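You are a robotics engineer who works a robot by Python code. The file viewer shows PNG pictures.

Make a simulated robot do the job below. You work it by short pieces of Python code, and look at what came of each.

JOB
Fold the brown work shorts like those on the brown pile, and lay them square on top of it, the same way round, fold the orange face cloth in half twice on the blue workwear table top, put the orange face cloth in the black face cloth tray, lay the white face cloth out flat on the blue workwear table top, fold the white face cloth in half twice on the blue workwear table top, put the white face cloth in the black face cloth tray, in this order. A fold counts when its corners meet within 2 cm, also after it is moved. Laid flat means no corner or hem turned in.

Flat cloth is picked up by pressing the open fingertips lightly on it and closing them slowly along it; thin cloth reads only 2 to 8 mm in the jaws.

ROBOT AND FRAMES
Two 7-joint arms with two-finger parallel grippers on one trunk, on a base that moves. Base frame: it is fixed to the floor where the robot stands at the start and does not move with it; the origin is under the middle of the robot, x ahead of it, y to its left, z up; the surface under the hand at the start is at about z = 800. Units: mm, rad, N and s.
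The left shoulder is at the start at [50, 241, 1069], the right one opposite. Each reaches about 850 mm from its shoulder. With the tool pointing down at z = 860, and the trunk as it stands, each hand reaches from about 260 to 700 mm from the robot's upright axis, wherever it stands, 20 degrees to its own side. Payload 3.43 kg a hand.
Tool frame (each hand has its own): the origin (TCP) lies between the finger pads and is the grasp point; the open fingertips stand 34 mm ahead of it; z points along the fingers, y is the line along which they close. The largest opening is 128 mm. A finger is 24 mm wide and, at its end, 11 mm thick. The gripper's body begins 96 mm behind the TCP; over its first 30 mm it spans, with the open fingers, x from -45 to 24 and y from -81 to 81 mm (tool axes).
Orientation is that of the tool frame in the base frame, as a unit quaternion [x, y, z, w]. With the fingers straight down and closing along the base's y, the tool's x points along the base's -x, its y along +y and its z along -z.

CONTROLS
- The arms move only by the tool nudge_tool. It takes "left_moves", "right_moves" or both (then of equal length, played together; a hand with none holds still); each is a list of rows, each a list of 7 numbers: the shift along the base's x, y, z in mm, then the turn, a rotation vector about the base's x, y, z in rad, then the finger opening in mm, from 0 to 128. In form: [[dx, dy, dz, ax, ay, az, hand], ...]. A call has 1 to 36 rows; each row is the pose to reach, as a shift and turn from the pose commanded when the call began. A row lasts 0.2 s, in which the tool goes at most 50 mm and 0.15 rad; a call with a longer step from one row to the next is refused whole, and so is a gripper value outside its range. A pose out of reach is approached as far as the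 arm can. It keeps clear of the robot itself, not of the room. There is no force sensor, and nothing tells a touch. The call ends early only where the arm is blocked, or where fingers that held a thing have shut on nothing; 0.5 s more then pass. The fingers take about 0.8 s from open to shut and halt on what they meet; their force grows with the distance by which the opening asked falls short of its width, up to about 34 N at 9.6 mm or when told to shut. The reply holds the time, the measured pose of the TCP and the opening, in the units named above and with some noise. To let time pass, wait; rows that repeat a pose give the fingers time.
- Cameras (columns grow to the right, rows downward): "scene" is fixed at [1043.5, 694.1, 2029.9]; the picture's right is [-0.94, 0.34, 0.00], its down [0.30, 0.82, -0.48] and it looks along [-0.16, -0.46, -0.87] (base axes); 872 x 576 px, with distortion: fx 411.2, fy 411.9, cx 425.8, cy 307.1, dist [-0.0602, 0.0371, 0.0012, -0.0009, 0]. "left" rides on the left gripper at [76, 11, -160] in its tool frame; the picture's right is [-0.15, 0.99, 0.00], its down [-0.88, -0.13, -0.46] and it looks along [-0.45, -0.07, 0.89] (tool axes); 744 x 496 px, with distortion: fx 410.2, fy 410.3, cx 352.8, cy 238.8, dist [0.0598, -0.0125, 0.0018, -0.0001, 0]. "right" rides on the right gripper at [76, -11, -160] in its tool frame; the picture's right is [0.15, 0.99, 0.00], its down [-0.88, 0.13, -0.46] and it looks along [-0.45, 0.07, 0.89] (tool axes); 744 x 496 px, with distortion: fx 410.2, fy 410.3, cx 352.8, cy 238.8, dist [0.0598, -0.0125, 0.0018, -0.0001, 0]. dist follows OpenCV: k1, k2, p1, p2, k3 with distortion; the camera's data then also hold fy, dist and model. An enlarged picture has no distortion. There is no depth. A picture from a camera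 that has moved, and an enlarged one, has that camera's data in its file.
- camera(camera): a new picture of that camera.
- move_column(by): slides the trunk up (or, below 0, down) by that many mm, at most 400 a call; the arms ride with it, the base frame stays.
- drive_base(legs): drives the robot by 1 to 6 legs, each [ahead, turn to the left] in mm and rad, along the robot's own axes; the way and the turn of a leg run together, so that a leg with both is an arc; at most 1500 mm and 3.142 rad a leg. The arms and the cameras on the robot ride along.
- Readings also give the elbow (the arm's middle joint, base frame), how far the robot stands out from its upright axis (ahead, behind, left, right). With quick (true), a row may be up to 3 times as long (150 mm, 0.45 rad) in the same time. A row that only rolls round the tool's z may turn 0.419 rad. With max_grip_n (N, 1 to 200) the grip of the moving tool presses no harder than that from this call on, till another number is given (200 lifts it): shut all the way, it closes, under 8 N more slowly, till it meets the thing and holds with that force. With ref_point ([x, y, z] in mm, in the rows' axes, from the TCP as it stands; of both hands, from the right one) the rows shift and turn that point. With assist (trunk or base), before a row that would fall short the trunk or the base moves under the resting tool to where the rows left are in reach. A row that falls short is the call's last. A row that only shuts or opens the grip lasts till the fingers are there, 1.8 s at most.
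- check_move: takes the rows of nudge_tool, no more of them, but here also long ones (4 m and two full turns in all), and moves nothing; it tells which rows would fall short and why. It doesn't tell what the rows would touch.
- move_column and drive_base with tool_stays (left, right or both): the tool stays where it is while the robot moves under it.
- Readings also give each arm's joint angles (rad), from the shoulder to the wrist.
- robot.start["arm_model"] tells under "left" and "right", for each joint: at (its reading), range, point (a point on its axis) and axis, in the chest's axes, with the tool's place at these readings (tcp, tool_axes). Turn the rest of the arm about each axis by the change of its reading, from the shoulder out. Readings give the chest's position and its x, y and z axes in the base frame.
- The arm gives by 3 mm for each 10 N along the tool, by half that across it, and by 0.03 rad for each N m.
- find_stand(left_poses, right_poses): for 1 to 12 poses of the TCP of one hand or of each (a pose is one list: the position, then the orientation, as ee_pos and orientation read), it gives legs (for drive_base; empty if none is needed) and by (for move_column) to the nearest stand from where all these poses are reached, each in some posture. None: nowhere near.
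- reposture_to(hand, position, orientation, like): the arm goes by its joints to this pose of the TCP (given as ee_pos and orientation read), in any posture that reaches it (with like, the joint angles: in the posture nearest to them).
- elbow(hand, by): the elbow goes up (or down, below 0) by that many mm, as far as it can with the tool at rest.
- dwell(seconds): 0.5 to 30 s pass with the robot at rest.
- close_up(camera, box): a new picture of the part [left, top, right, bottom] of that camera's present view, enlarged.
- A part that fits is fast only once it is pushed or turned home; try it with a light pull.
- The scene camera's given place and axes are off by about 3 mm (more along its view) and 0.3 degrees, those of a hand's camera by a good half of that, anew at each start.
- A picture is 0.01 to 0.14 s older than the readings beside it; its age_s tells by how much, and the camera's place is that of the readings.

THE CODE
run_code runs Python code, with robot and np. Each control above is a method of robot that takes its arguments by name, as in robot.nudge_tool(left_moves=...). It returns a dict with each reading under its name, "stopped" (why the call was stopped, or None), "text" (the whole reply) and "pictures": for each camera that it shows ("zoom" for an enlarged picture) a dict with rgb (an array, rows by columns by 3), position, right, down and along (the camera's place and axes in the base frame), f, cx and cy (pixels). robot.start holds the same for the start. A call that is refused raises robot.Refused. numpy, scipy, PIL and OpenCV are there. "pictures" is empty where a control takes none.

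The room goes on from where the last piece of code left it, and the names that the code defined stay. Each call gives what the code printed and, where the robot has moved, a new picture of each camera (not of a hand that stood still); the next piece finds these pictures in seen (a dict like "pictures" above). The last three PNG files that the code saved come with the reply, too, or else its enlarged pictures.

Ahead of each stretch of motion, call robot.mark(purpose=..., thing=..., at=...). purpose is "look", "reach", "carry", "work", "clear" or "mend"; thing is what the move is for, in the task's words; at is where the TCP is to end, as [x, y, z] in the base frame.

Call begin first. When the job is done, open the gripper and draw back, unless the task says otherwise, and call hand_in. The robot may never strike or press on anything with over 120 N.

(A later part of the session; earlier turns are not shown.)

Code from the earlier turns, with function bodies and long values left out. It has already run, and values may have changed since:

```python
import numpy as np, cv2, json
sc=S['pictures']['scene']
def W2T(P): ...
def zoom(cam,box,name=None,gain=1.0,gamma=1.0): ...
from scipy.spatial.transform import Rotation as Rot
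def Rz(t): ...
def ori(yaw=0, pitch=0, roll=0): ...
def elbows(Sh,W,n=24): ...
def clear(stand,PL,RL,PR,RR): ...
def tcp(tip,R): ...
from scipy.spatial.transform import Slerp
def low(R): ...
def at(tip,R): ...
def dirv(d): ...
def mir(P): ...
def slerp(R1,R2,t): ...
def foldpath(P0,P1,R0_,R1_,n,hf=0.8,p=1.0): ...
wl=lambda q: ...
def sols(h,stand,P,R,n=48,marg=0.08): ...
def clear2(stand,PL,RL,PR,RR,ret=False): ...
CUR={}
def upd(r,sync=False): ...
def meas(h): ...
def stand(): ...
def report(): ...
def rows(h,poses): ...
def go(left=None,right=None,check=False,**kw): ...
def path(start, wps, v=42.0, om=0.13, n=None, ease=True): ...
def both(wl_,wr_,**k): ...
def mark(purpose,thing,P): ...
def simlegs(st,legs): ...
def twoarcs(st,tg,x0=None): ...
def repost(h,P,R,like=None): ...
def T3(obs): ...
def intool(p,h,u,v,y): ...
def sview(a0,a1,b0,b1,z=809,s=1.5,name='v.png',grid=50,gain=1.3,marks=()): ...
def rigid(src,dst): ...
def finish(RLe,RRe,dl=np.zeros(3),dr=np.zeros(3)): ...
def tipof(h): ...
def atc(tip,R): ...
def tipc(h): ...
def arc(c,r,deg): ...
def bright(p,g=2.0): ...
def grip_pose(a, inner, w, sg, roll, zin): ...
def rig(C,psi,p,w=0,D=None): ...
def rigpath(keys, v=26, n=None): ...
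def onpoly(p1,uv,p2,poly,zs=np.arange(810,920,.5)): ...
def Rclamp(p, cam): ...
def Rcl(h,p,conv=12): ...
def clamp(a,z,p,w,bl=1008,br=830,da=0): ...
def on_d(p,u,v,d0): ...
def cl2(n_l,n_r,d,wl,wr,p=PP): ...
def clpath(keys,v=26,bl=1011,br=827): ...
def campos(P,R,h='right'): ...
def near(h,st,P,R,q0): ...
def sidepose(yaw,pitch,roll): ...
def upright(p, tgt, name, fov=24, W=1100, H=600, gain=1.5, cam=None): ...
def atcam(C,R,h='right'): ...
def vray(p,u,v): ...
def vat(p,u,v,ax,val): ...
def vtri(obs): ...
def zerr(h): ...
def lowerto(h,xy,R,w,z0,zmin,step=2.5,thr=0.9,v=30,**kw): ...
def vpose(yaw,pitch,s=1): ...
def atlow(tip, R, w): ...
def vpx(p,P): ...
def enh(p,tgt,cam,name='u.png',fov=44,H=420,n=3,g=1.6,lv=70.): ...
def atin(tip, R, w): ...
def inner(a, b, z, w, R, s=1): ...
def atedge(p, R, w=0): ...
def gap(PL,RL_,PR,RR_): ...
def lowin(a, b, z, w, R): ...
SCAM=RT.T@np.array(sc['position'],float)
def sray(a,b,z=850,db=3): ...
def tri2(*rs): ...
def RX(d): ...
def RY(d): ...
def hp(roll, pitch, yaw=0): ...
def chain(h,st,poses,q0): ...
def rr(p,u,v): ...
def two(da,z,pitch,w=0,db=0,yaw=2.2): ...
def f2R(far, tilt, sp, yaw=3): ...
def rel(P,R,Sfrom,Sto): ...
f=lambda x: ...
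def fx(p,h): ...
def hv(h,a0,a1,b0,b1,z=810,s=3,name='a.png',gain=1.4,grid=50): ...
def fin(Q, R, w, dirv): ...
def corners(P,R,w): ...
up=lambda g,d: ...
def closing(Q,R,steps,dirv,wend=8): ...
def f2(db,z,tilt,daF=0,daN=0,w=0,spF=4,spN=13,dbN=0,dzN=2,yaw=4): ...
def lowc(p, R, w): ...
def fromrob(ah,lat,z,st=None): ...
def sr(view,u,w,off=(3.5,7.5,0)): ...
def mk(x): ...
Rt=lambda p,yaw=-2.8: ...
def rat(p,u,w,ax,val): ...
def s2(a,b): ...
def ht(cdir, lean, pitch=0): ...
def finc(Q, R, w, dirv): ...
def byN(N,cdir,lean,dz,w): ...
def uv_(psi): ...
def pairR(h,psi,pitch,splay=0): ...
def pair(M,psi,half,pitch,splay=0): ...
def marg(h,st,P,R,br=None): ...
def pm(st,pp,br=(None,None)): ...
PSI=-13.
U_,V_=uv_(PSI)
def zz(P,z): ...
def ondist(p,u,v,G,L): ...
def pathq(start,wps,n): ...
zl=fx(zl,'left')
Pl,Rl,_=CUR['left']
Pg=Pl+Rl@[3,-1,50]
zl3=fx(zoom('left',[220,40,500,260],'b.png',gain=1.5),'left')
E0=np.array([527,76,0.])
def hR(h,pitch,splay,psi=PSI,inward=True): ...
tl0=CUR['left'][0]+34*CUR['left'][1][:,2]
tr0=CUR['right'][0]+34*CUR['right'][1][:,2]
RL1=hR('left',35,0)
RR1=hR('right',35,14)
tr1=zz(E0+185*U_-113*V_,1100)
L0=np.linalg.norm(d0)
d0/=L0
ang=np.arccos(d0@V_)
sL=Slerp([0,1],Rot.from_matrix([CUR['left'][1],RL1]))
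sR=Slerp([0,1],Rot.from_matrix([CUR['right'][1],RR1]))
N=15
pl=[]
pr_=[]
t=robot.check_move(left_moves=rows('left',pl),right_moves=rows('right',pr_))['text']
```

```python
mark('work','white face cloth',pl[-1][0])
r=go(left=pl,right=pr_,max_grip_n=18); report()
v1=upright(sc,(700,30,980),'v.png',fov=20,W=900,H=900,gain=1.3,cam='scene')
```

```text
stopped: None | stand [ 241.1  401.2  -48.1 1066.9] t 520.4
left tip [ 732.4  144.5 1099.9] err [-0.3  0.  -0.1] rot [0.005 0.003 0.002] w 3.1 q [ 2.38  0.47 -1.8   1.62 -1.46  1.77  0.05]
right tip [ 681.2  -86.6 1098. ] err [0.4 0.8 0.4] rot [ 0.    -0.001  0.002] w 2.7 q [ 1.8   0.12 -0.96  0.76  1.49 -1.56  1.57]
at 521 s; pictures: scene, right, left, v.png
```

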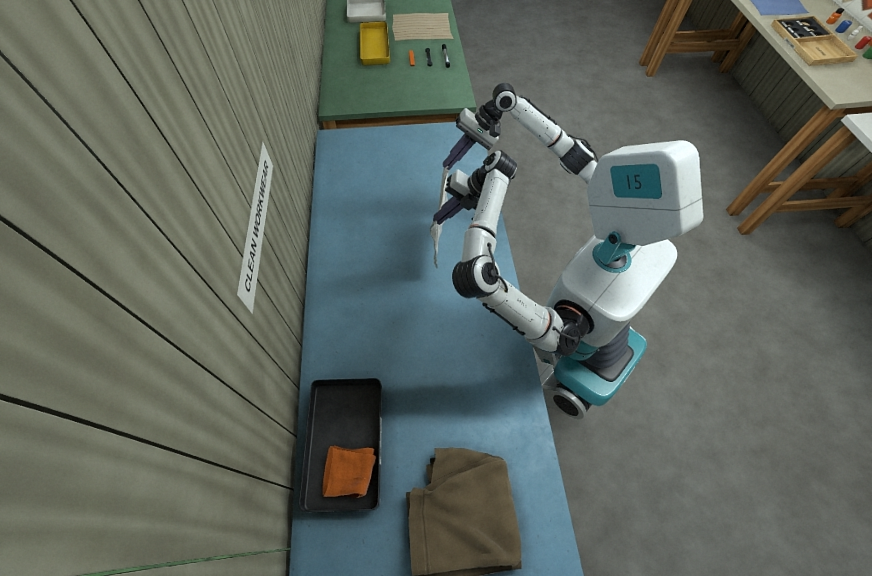

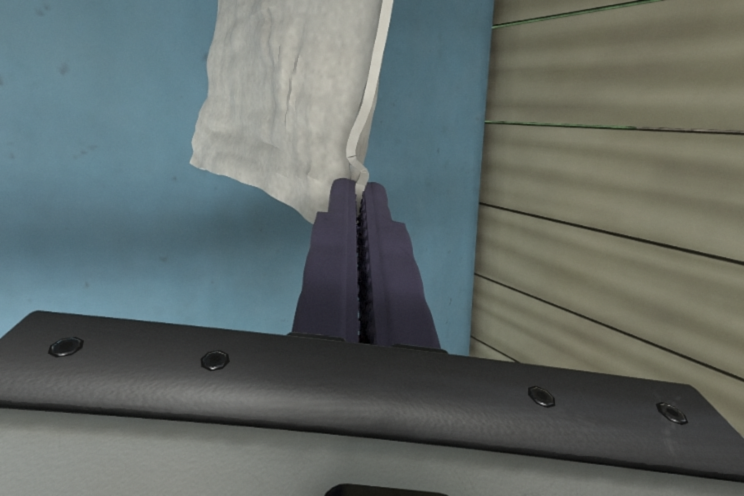

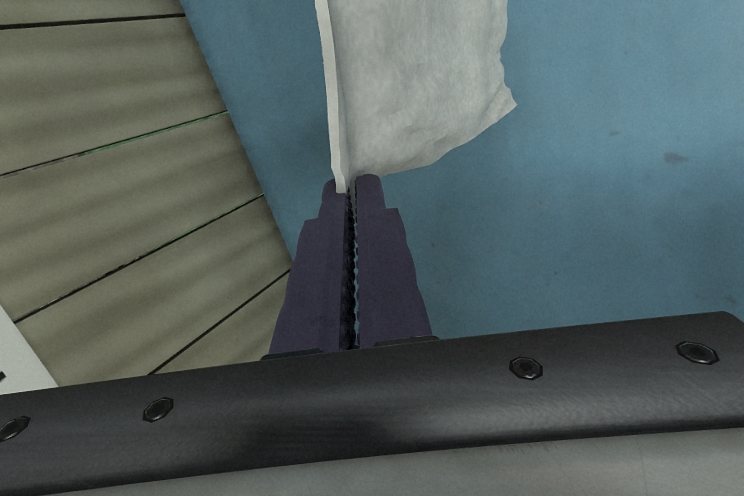

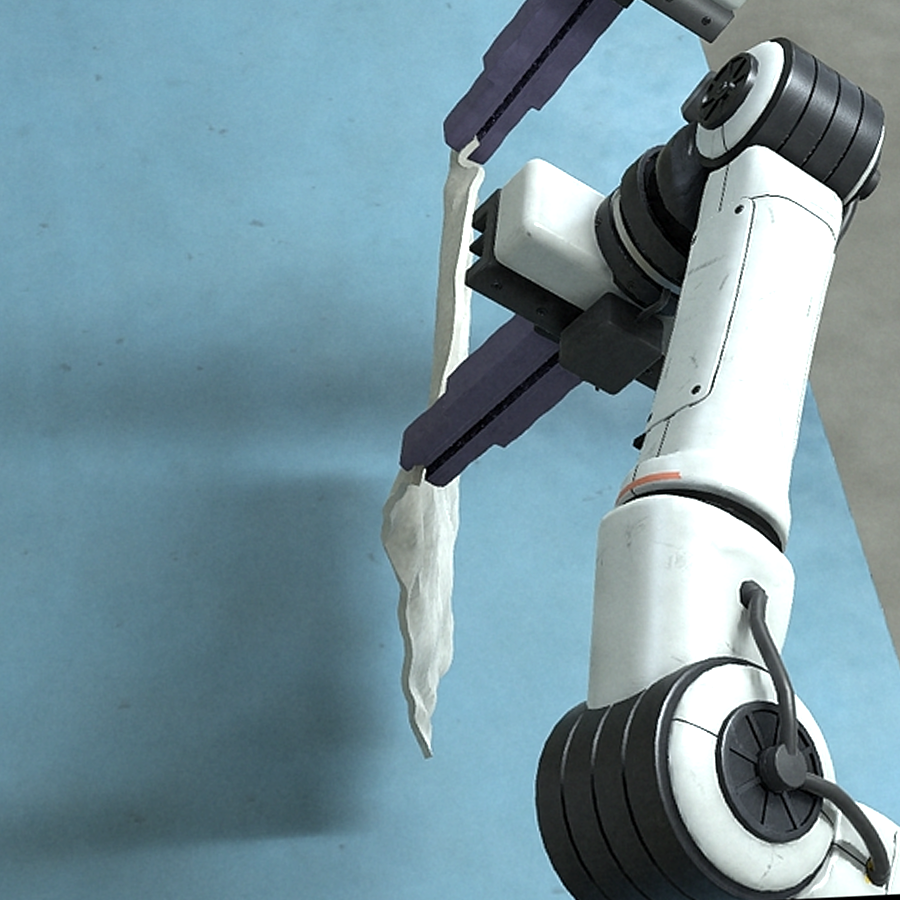

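```python
pL=fx(seen['left'],'left');pR=fx(seen['right'],'right')
print(tri2(rr(pL,517,104),sr(v1,430,757,(2.5,6,0))))
def onpl(p,u,v,s):
    o,d=rr(p,u,v); k=(s-(o-E0)@U_)/(d@U_); X=o+k*d; return X.round(0), round((X-E0)@V_)
for s_ in (175,185,195): print(s_,onpl(pL,517,104,s_),onpl(pR,191,164,s_))
def lay(h,s,z,pitch,half=113):
    sg=1 if h=='left' else -1; R=hR(h,pitch,0 if h=='left' else 14); return (atc(zz(E0+s*U_+sg*half*V_,z),R),R,0)
K=[(240,1082,43),(270,1052,48),(252,1034,47),(210,1008,45),(138,944,41),(60,870,37),(16,829,35),(0,813,35)]
pl,pr_=both([lay('left',*k) for k in K],[lay('right',*k) for k in K],v=30)
print(len(pl)); t=robot.check_move(left_moves=rows('left',pl),right_moves=rows('right',pr_))['text'];print(t[:600])
```

```text
(array([727.5, 154.1, 858.9]), [2.9, 2.9])
175 (array([725., 155., 858.]), 122) (array([670., -84., 862.]), -124)
185 (array([736., 161., 822.]), 130) (array([679., -90., 829.]), -127)
195 (array([748., 166., 785.]), 137) (array([688., -95., 796.]), -131)
18
every row is in reach
at 523 s; pictures: scene
```

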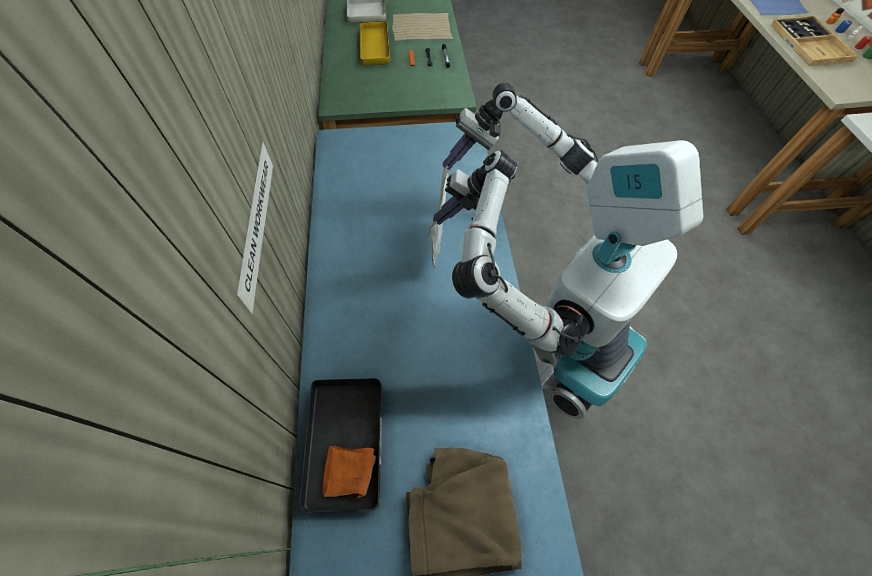

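```python
mark('work','white face cloth',pl[-1][0])
r=go(left=pl,right=pr_,max_grip_n=18); report()
z=sview(440,840,-150,250,z=803,s=2.2,name='v.png',grid=50,gain=1.2)
```

```text
stopped: None | stand [ 241.1  401.2  -48.1 1066.9] t 527.3
left tip [552.2 186.  813. ] err [-0.2 -0.1  0. ] rot [-0.002  0.001 -0.   ] w 3.1 q [ 1.96  0.07 -1.95  2.21 -1.73  1.62  1.13]
right tip [500.2 -45.2 810.4] err [-0.4  0.7 -0.2] rot [-0.001 -0.003  0.   ] w 2.7 q [ 1.06  0.91 -1.08  2.    1.34 -1.11  1.87]
at 527 s; pictures: scene, right, left, v.png
```

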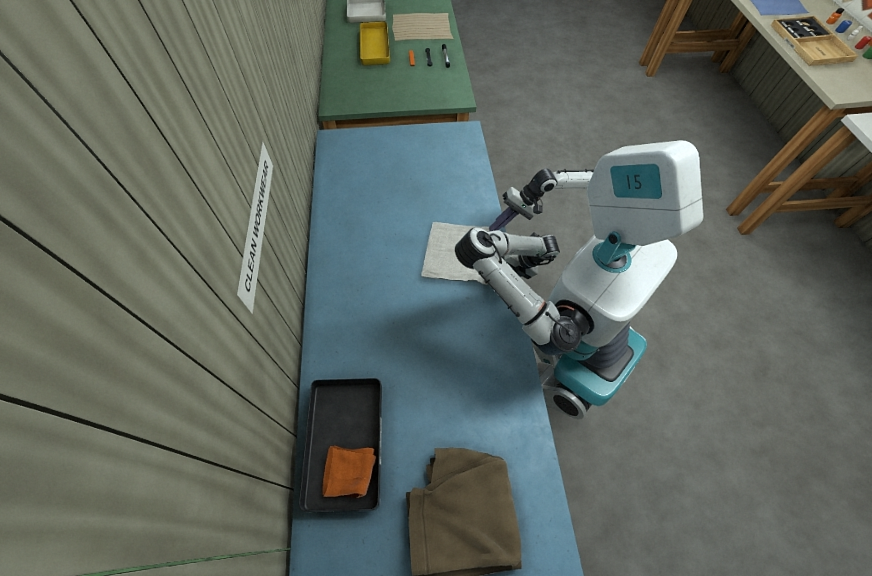

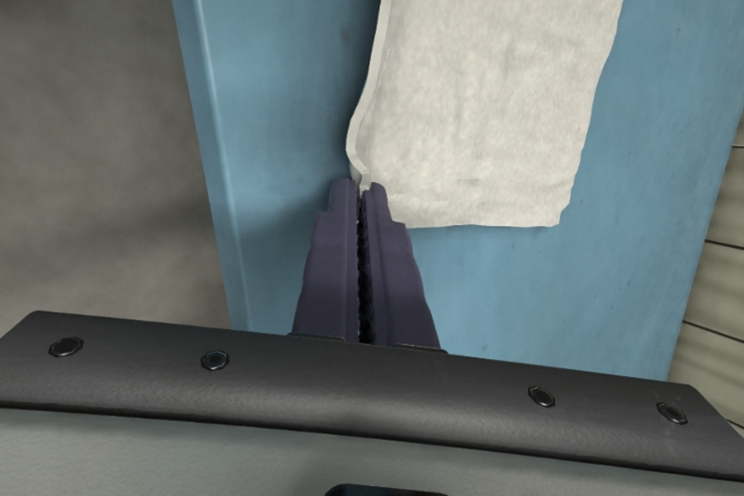

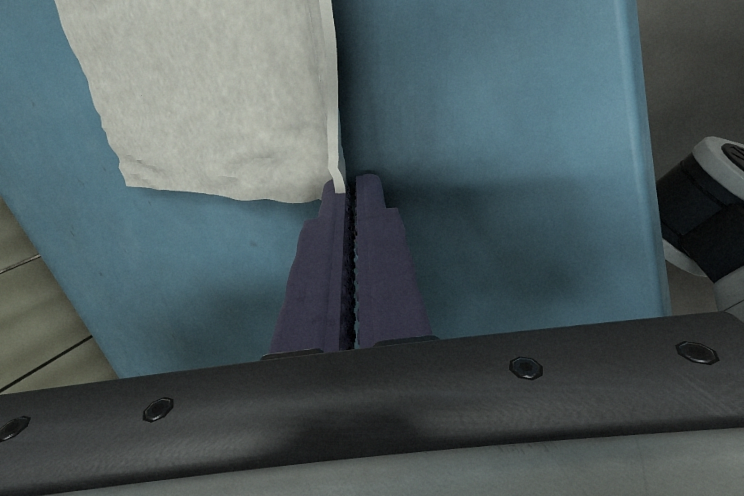

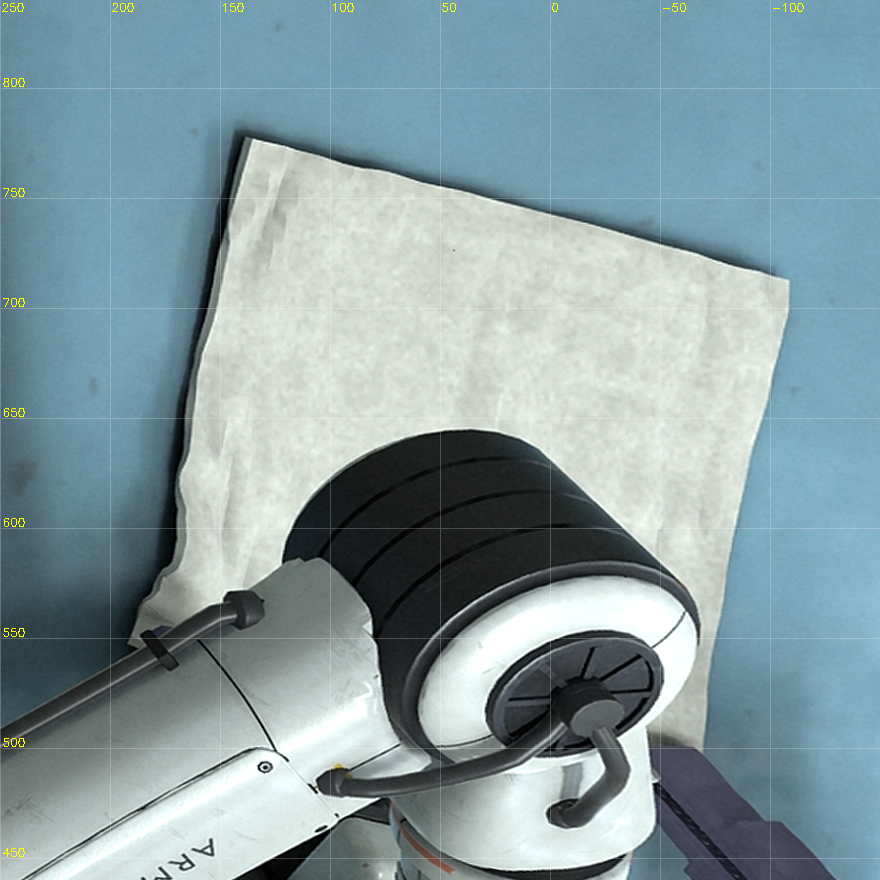

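```python
def rel_path(h):
    sg=1 if h=='left' else -1; P,R,_=CUR[h]; y=R[:,1]*np.sign(-R[:,1]@U_); Q=P+34*R[:,2]+y*1.5; sp=0 if h=='left' else 14
    a=[fin(Q+[0,0,-.5],R,12,-U_),fin(Q-3*U_,R,24,-U_),fin(Q-12*U_+[0,0,1],hR(h,33,sp),32,-U_),fin(Q-24*U_+[0,0,7],hR(h,29,sp*.9),36,-U_)]
    R1=hR(h,20,sp*.7);R2=hR(h,0,2 if h=='left' else 4)
    w=[(atc(zz(E0+0*U_+sg*113*V_,865),R1),R1,42),(atc(zz(E0+112*U_+sg*110*V_,872),R2),R2,46)]
    return a,w
aL,wL=rel_path('left');aR,wR=rel_path('right')
n=max(len(path(aL[-1],wL,v=35)),len(path(aR[-1],wR,v=35)))
pl=aL+path(aL[-1],wL,n=n);pr_=aR+path(aR[-1],wR,n=n)
print(len(pl),len(pr_),[round(gap(a[0],a[1],b[0],b[1])) for a,b in zip(pl,pr_)],[round(corners(*p)[:,2].min(),1) for p in pr_[:6]],[round(corners(*p)[:,2].min(),1) for p in pl[:6]])
t=robot.check_move(left_moves=rows('left',pl),right_moves=rows('right',pr_))['text'];print(t[:600])
if 'every row' in t:
    mark('clear','white face cloth',pl[-1][0])
    r=go(left=pl,right=pr_,max_grip_n=200); report()
    z=sview(440,840,-150,250,z=803,s=2.2,name='v.png',grid=50,gain=1.2)
```

```text
10 10 [124, 124, 124, 119, 114, 108, 103, 98, 93, 89] [np.float64(803.0), np.float64(803.5), np.float64(804.7), np.float64(811.5), np.float64(835.1), np.float64(852.5)] [np.float64(805.3), np.float64(805.8), np.float64(807.1), np.float64(813.8), np.float64(837.9), np.float64(854.7)]
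every row is in reach
stopped: None | stand [ 241.   401.1  -48.1 1065.5] t 530.0
left tip [660.8 158.  871.8] err [-0.1 -0.  -0.2] rot [ 0.003  0.003 -0.003] w 46.0 q [ 1.88  0.64 -1.73  1.74 -1.33  1.52  0.11]
right tip [608.1 -67.3 871.4] err [-0.6  0.8  0.3] rot [0.002 0.001 0.006] w 45.8 q [ 1.6  -0.02 -1.27  0.69  1.43 -1.78  1.66]
at 530 s; pictures: scene, right, left, v.png
```

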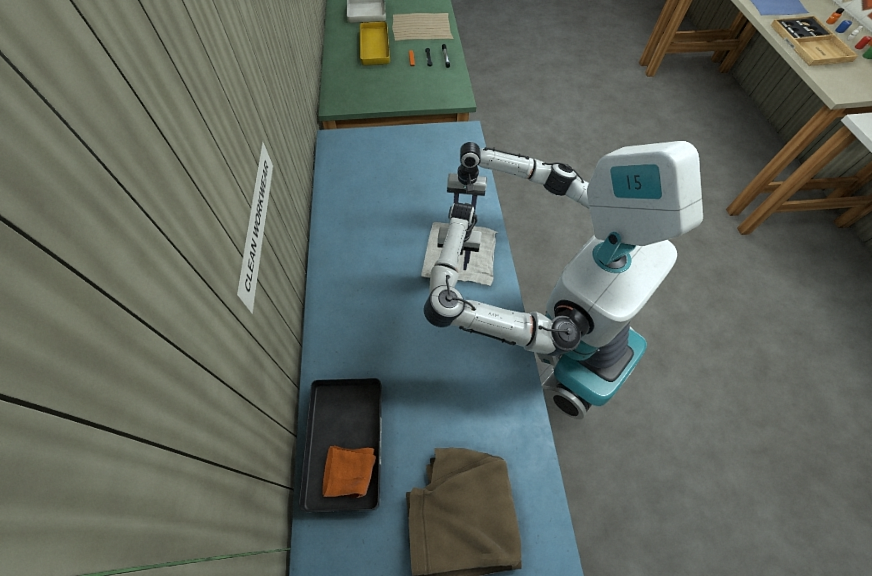

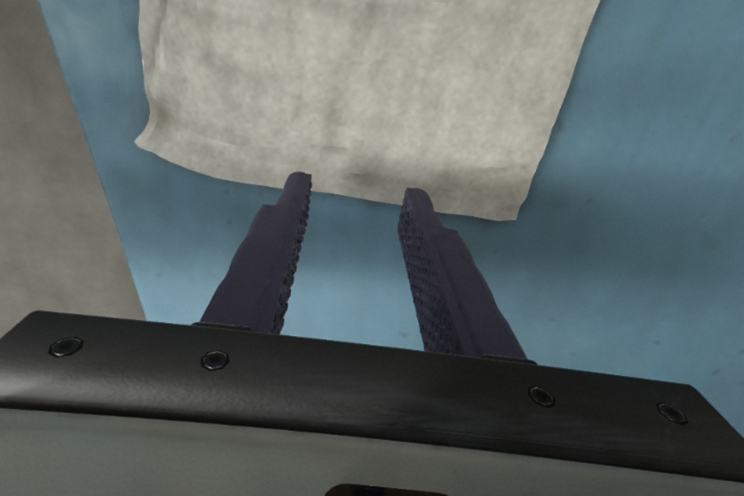

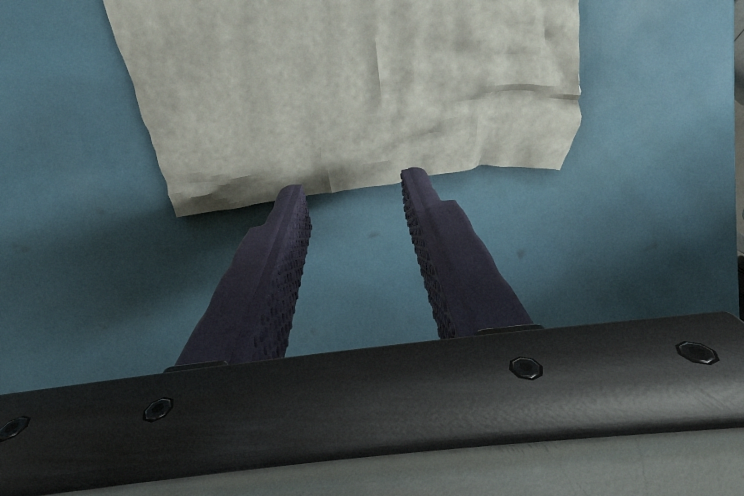

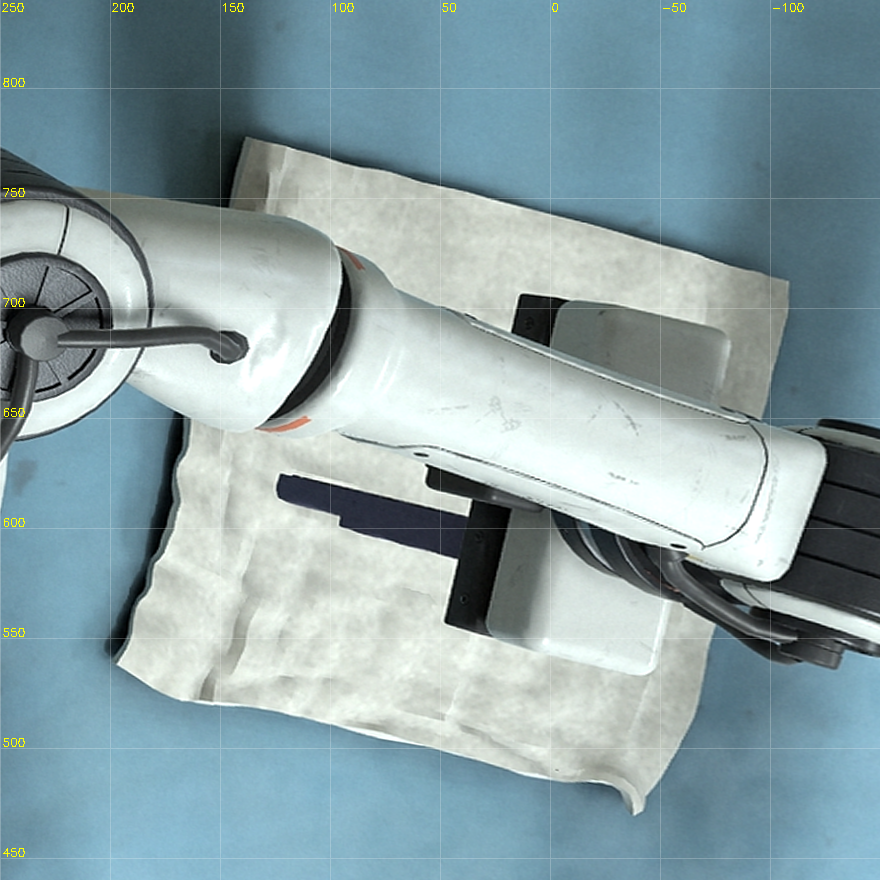

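```python
zR=hv('right',440,760,-140,60,z=804,s=3.2,name='a.png',gain=1.2,grid=50)
zL=hv('left',490,810,30,230,z=804,s=3.2,name='b.png',gain=1.3,grid=50)
vs=upright(sc,(490,-20,805),'v.png',fov=4.5,W=900,H=600,gain=1.1,cam='scene')
```

```text
at 530 s; pictures: a.png, b.png, v.png
```

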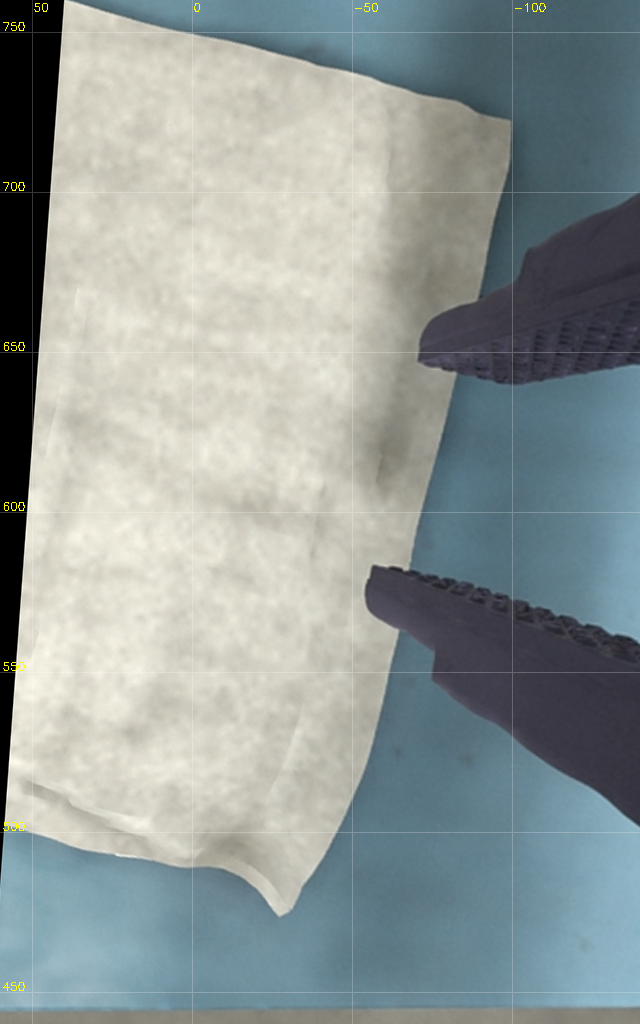

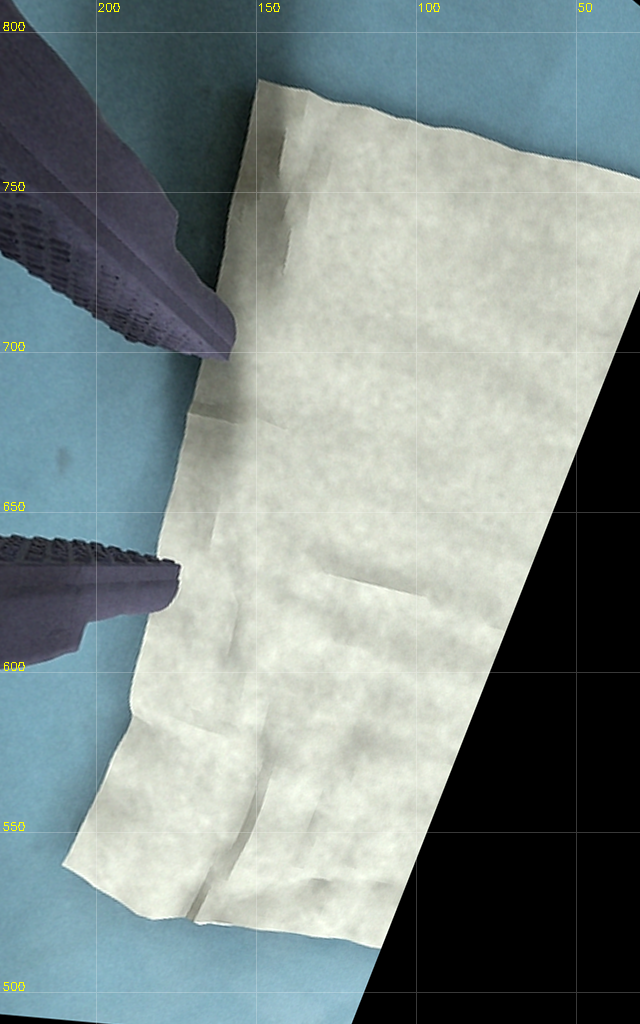

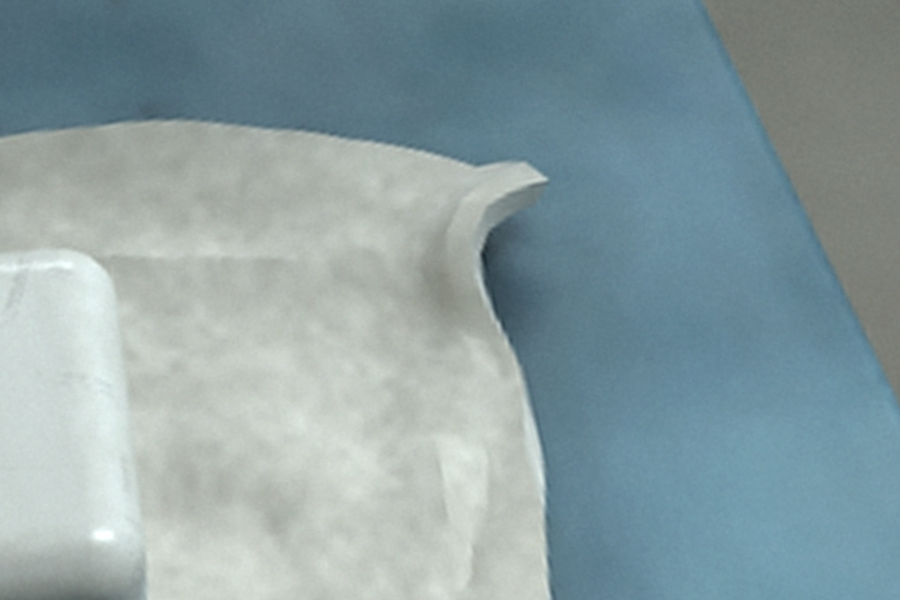

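```python
oR=W2T(zR['position']);oL=W2T(zL['position'])
def hr(o,a,b,z=804): d=np.array([a,b,z])-o; return o,d/np.linalg.norm(d)
cR=lambda u,v:(760-v/3.2,60-u/3.2); cL=lambda u,v:(810-v/3.2,230-u/3.2)
ss=lambda u,v,off=(3.5,7.5,0): (SCAM+off,np.array([840-v/2.2,250-u/2.2,803])-SCAM)
print('FR',cR(511,121),tri2(hr(oR,*cR(511,121)),ss(789,281)))
print('NR',cR(281,916),tri2(hr(oR,*cR(281,916)),sr(vs,527,162)))
print('FL',cL(258,80),tri2(hr(oL,*cL(258,80)),ss(252,139)))
print('NL',cL(63,864),tri2(hr(oL,*cL(63,864)),ss(120,660)))
zq=fx(zoom('right',[115,85,205,175],'a.png',gain=1.2),'right')
print(oR,oL)
```

```text
FR (722.1875, -99.6875) (array([717.6, -94.9, 812.3]), [1.7, 1.7])
NR (473.75, -27.8125) (array([477.4, -26.9, 811.9]), [0.4, 0.4])
FL (785.0, 149.375) (array([780.8, 148. , 810.9]), [0.2, 0.2])
NL (540.0, 210.3125) (array([543.9, 207.3, 810.8]), [1.4, 1.4])
[ 613.76527379    9.24495633 1074.4409    ] [ 635.17922922   94.90695774 1063.22305   ]
at 530 s; pictures: a.png
```

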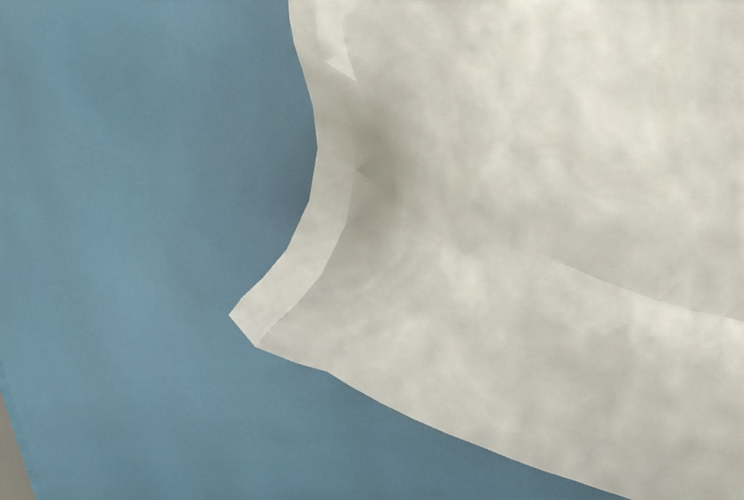

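```python
for nm,a_,b_ in (('corner top',(257,347),(525,162)),('corner bot',(229,316),(548,181)),('mid top',(322,272),(485,175)),('mid top2',(345,215),(460,203)),('mid bot',(310,205),(487,212)),('crest top',(357,165),(447,245)),('crest bot',(317,150),(481,250)),('side1',(327,371),(475,166)),('base',(290,10),(505,335))):
    print(nm,tri2(rr(zq,*a_),sr(vs,*b_,(3.5,9.5,0))))
```

```text
corner top (array([475.2, -31.5, 803.7]), [0.4, 0.4])
corner bot (array([473. , -27.8, 803.1]), [0.2, 0.2])
mid top (array([486. , -23.4, 811.6]), [2.9, 2.9])
mid top2 (array([491.9, -17.1, 815.1]), [2.8, 2.8])
mid bot (array([488. , -15.8, 813.4]), [2.4, 2.4])
crest top (array([495. , -11.8, 814.1]), [1.9, 1.9])
crest bot (array([490.7, -10.1, 813.2]), [2.0, 2.0])
side1 (array([481.3, -35.3, 801.1]), [0.4, 0.4])
base (array([491.8,   4.4, 812.3]), [1.4, 1.4])
at 530 s; pictures: none, as the robot has not moved
```

```python
R0=hR('right',0,0); c=np.array([497,-39,0.]); d=-V_-0.12*U_
g=lambda P,z,w,R=R0:(atc(zz(P,z),R),R,w)
p1=path(CUR['right'],[g(c+25*U_,842,14),g(c+2*U_,818,3)],v=35)
p2=[g(c,808,3),g(c,803.3,3),g(c+4*d,803.2,3),g(c+9*d,803.2,3),g(c+13*d,803.3,3),g(c+14*d,809,3)]
Rh=hR('right',0,3)
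p3=path(p2[-1],[g(c+14*d+12*U_,835,14),(atc(zz(E0+112*U_-105*V_,860),Rh),Rh,46)],v=35)
pr_=p1+p2+p3
t=robot.check_move(right_moves=rows('right',pr_))['text'];print(len(pr_),t[:300],min(gap(*CUR['left'][:2],b[0],b[1]) for b in pr_))
if 'every row' in t:
    mark('work','white face cloth',p2[-2][0])
    r=go(right=pr_); report()
    zR=hv('right',440,760,-140,60,z=804,s=3.2,name='a.png',gain=1.2,grid=50)
    vs=upright(sc,(490,-20,805),'v.png',fov=4.5,W=900,H=600,gain=1.1,cam='scene')
```

```text
16 every row is in reach 80.80218616990143
stopped: None | stand [ 241.1  401.2  -48.1 1064.5] t 533.6
left tip [660.6 157.8 872. ] err [-0.3 -0.2  0. ] rot [ 0.001 -0.001 -0.003] w 46.0 q [ 1.88  0.64 -1.73  1.74 -1.33  1.52  0.12]
right tip [609.2 -62.5 860.1] err [-0.6  0.7  0.7] rot [-0.001  0.006 -0.001] w 46.0 q [ 1.58 -0.01 -1.28  0.73  1.41 -1.77  1.69]
at 534 s; pictures: scene, right, a.png, v.png
```

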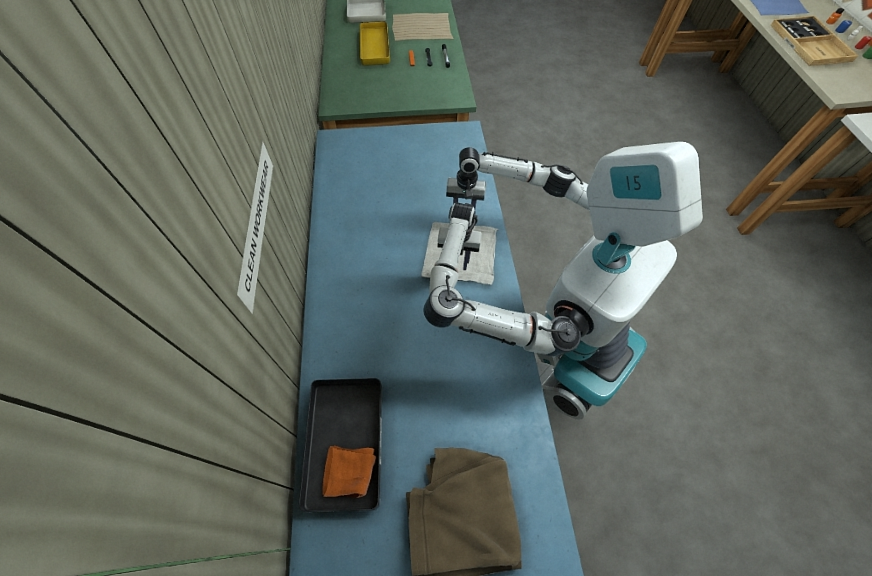

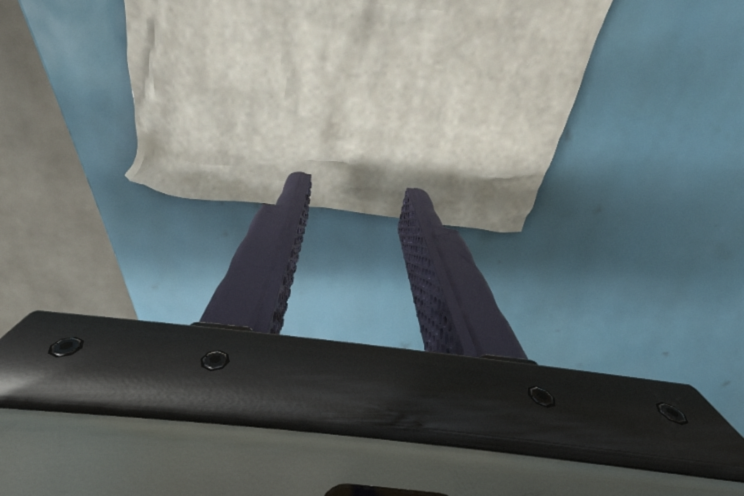

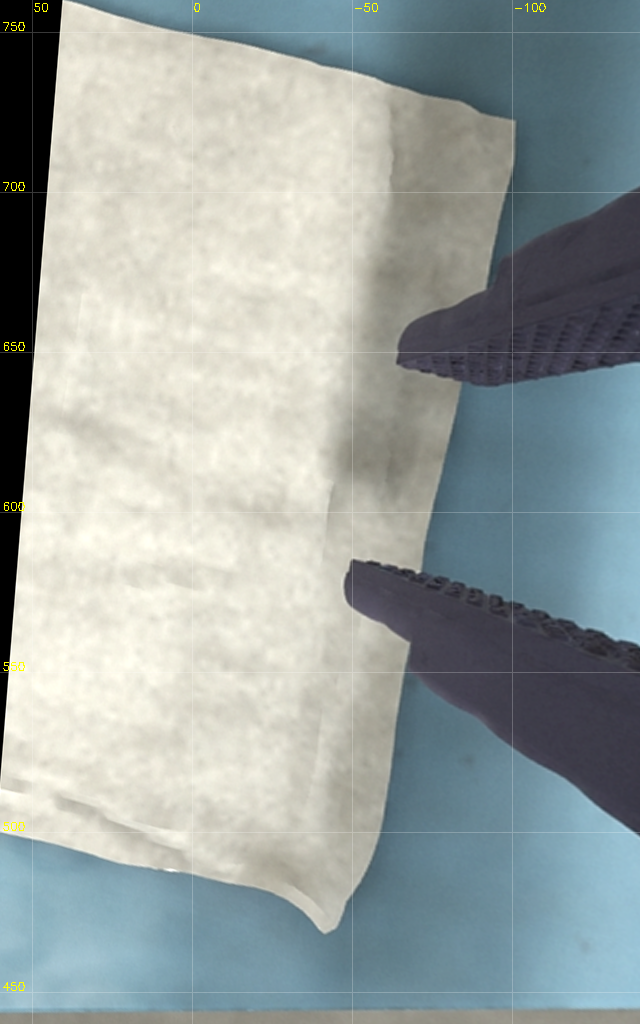

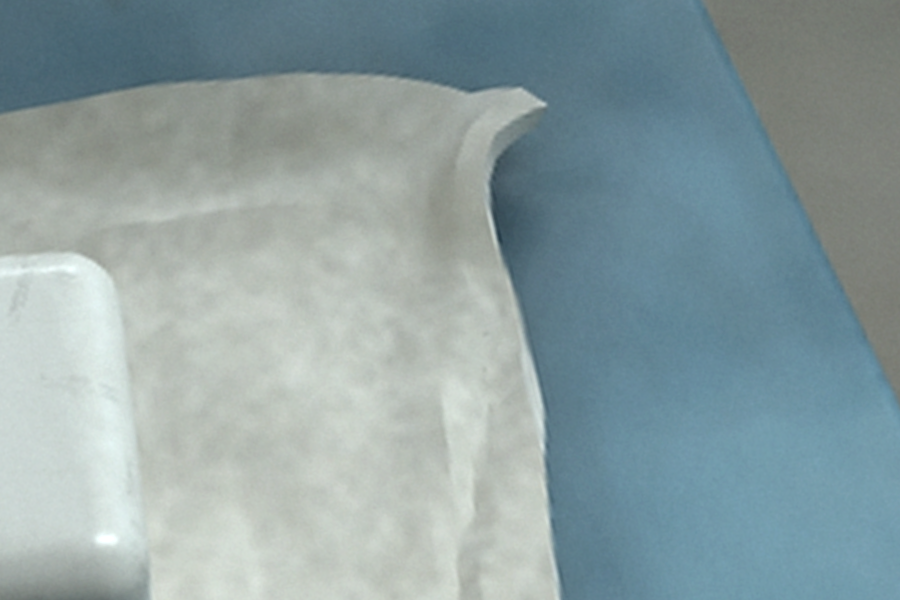

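```python
mR=np.array([595.5,-73,0]);mL=np.array([662.3,176,0]); V1=(mL-mR)/np.linalg.norm(mL-mR); PS1=np.degrees(np.arctan2(V1[1],V1[0]))-90; U1,_=uv_(PS1); M1=(mL+mR)/2; HF=np.linalg.norm(mL-mR)/2-20
print(PS1,M1,HF)
def f1(h,s,z,pitch,w,half=None):
    sg=1 if h=='left' else -1; R=hR(h,pitch,0,PS1); return (atc(zz(M1+s*U1+sg*(half or HF)*V1,z),R),R,w)
pl,pr_=both([f1('left',0,812,0,46)],[f1('right',0,812,0,46)],v=25)
pl+=[f1('left',0,806,0,46),f1('left',0,802.8,0,46)]; pr_+=[f1('right',0,806,0,46),f1('right',0,802.8,0,46)]
t=robot.check_move(left_moves=rows('left',pl),right_moves=rows('right',pr_))['text'];print(len(pl),t[:300],gap(*pl[-1][:2],*pr_[-1][:2]))
if 'every row' in t:
    mark('reach','white face cloth',pl[-1][0])
    r=go(left=pl,right=pr_); report()
```

```text
-15.017313540021306 [628.9  51.5   0. ] 108.90232736455923
5 every row is in reach 65.80465472911847
stopped: None | stand [ 241.1  401.2  -48.1 1066.6] t 534.9
left tip [657.3 156.7 804.2] err [ 0.2 -0.   1.4] rot [ 0.001 -0.001 -0.004] w 46.0 q [ 1.76  0.61 -1.79  1.74 -1.44  1.44  0.11]
right tip [600.7 -53.4 804.5] err [-0.   0.3  1.7] rot [-0.004 -0.001  0.002] w 46.0 q [ 1.48  0.06 -1.35  0.9   1.37 -1.68  1.81]
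at 535 s; pictures: scene, right, left
```

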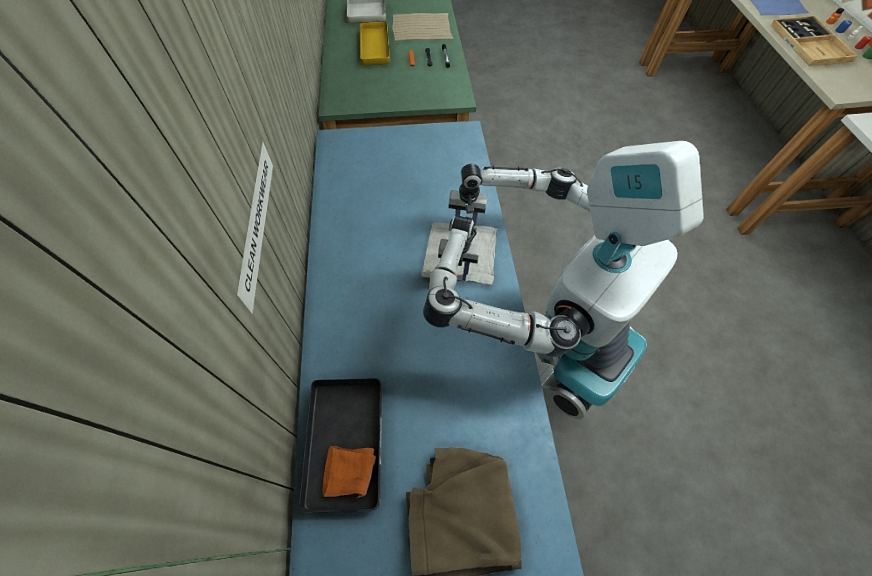

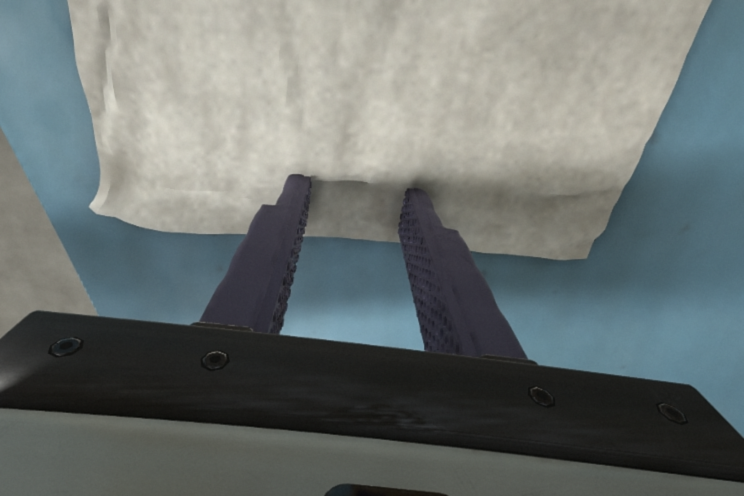

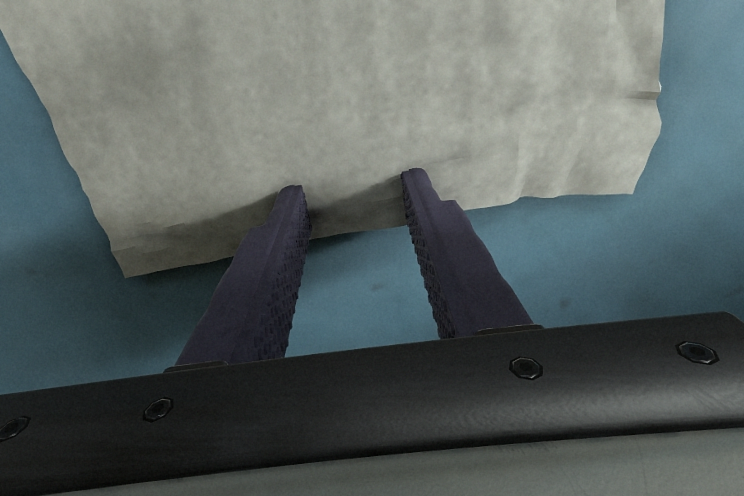

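```python
mark('work','white face cloth',CUR['left'][0])
r=go(left=[f1('left',0,802.8,0,0)],right=[f1('right',0,802.8,0,0)],max_grip_n=18); report()
zR=hv('right',440,760,-140,60,z=804,s=3.2,name='a.png',gain=1.2,grid=50)
zL=hv('left',490,810,30,230,z=804,s=3.2,name='b.png',gain=1.3,grid=50)
```

```text
stopped: None | stand [ 241.1  401.2  -48.1 1066.5] t 537.5
left tip [656.3 156.6 804.3] err [-0.8 -0.1  1.5] rot [-0.004  0.001 -0.004] w 4.8 q [ 1.76  0.61 -1.79  1.75 -1.44  1.43  0.11]
right tip [600.4 -52.9 804.4] err [-0.3  0.8  1.6] rot [-0.004 -0.004  0.005] w 5.2 q [ 1.48  0.07 -1.35  0.91  1.36 -1.68  1.81]
at 538 s; pictures: scene, right, left, a.png, b.png
```

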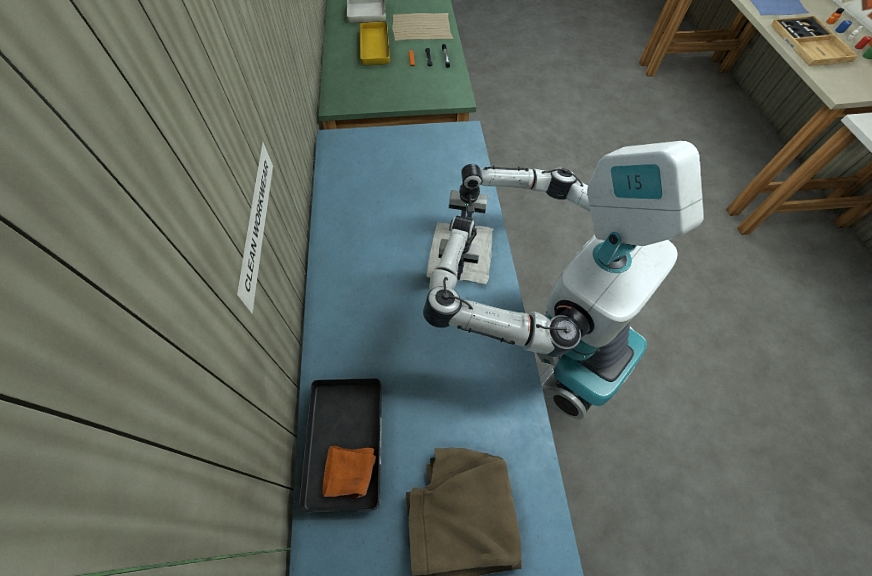

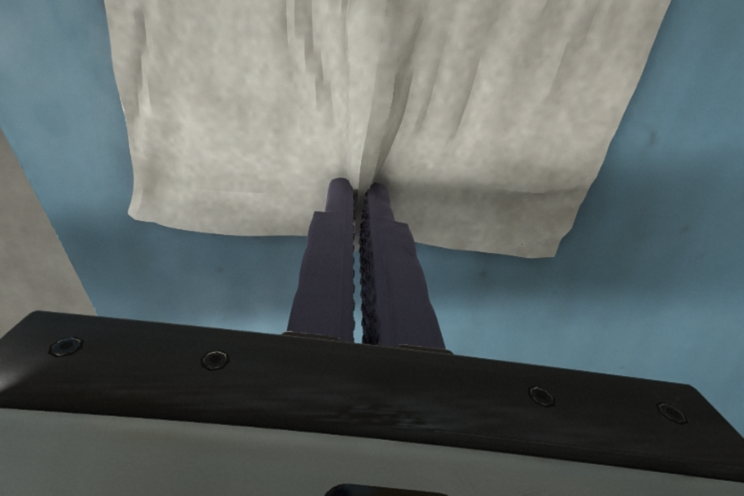

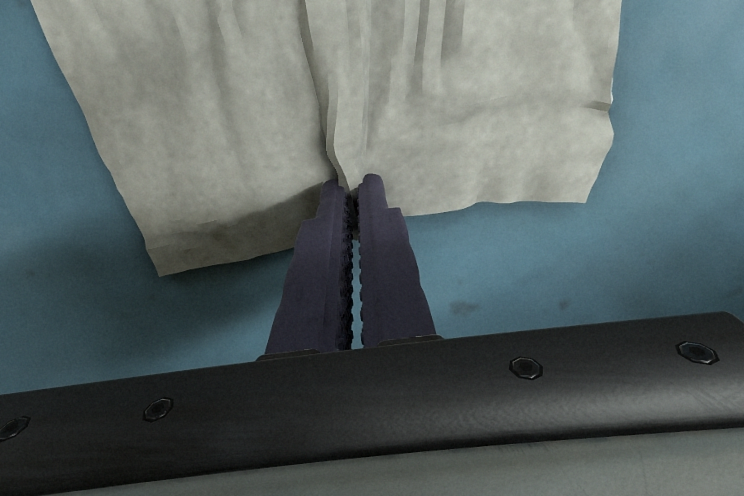

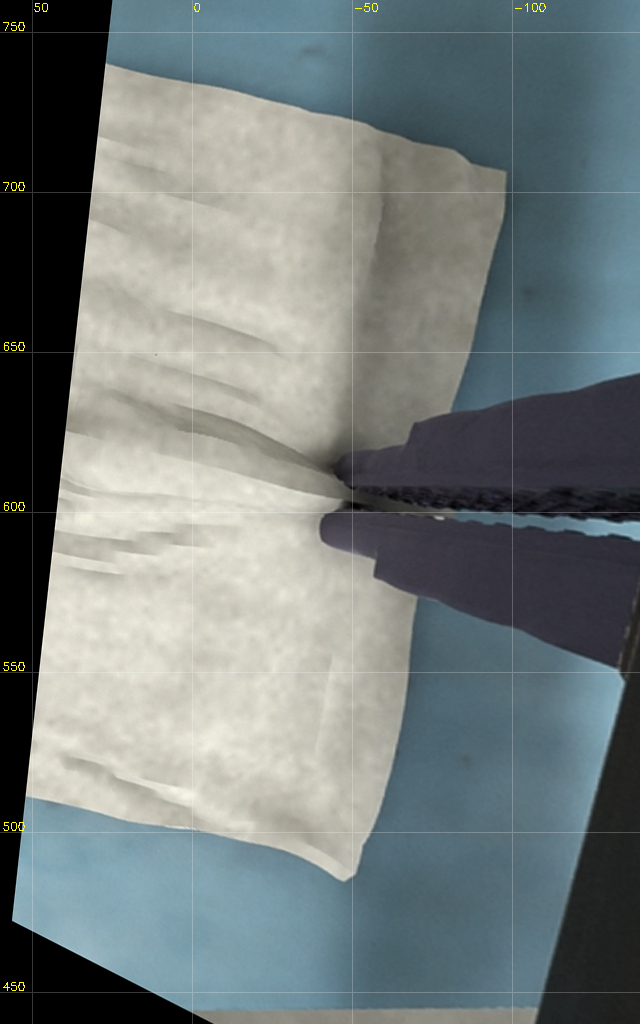

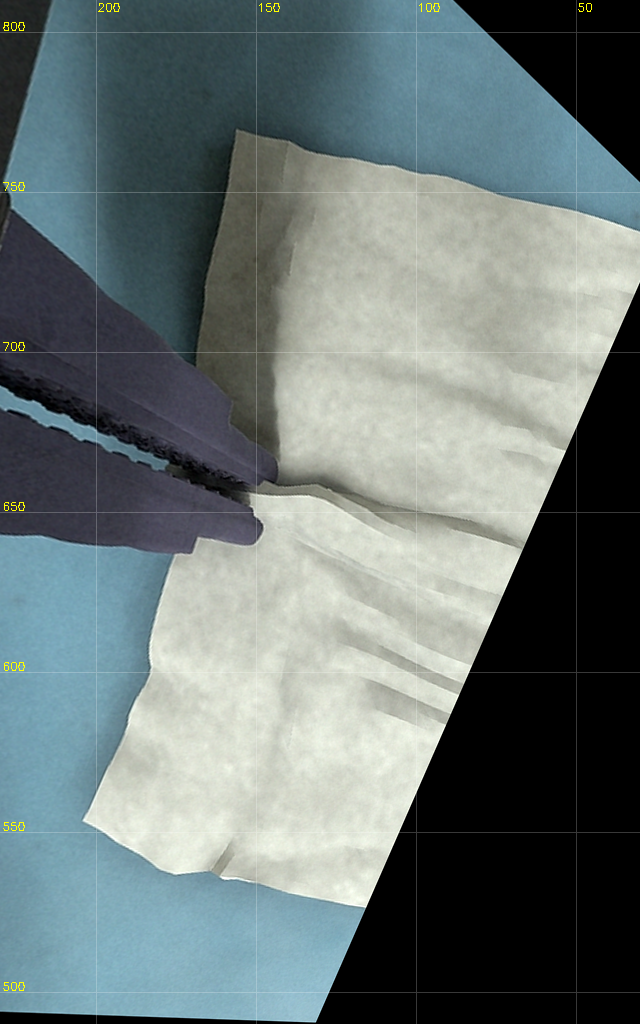

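```python
K=[(0,830,1),(3,880,6),(10,922,14),(4,928,18),(-18,912,23),(-58,874,31),(-98,832,39),(-116,814,42)]
pl,pr_=both([f1('left',*k,0) for k in K],[f1('right',*k,0) for k in K],v=24)
t=robot.check_move(left_moves=rows('left',pl),right_moves=rows('right',pr_))['text'];print(len(pl),t[:500])
if 'every row' in t:
    mark('work','white face cloth',pl[-1][0])
    r=go(left=pl,right=pr_,max_grip_n=18); report()
    zR=hv('right',440,700,-120,80,z=808,s=3.2,name='a.png',gain=1.2,grid=50)
    zL=hv('left',480,740,40,240,z=808,s=3.2,name='b.png',gain=1.3,grid=50)
```

```text
15 every row is in reach
stopped: None | stand [ 241.1  401.2  -48.1 1066.3] t 541.1
left tip [545.1 187.  813.8] err [ 0.   0.2 -0.2] rot [-0.002  0.006 -0.001] w 4.8 q [ 1.92 -0.04 -1.96  2.22 -1.78  1.72  1.23]
right tip [488.7 -23.4 814.3] err [0.1 0.2 0.3] rot [0.006 0.001 0.001] w 4.8 q [ 1.12  0.94 -1.26  2.29  0.83 -1.14  2.37]
at 541 s; pictures: scene, right, left, a.png, b.png
```

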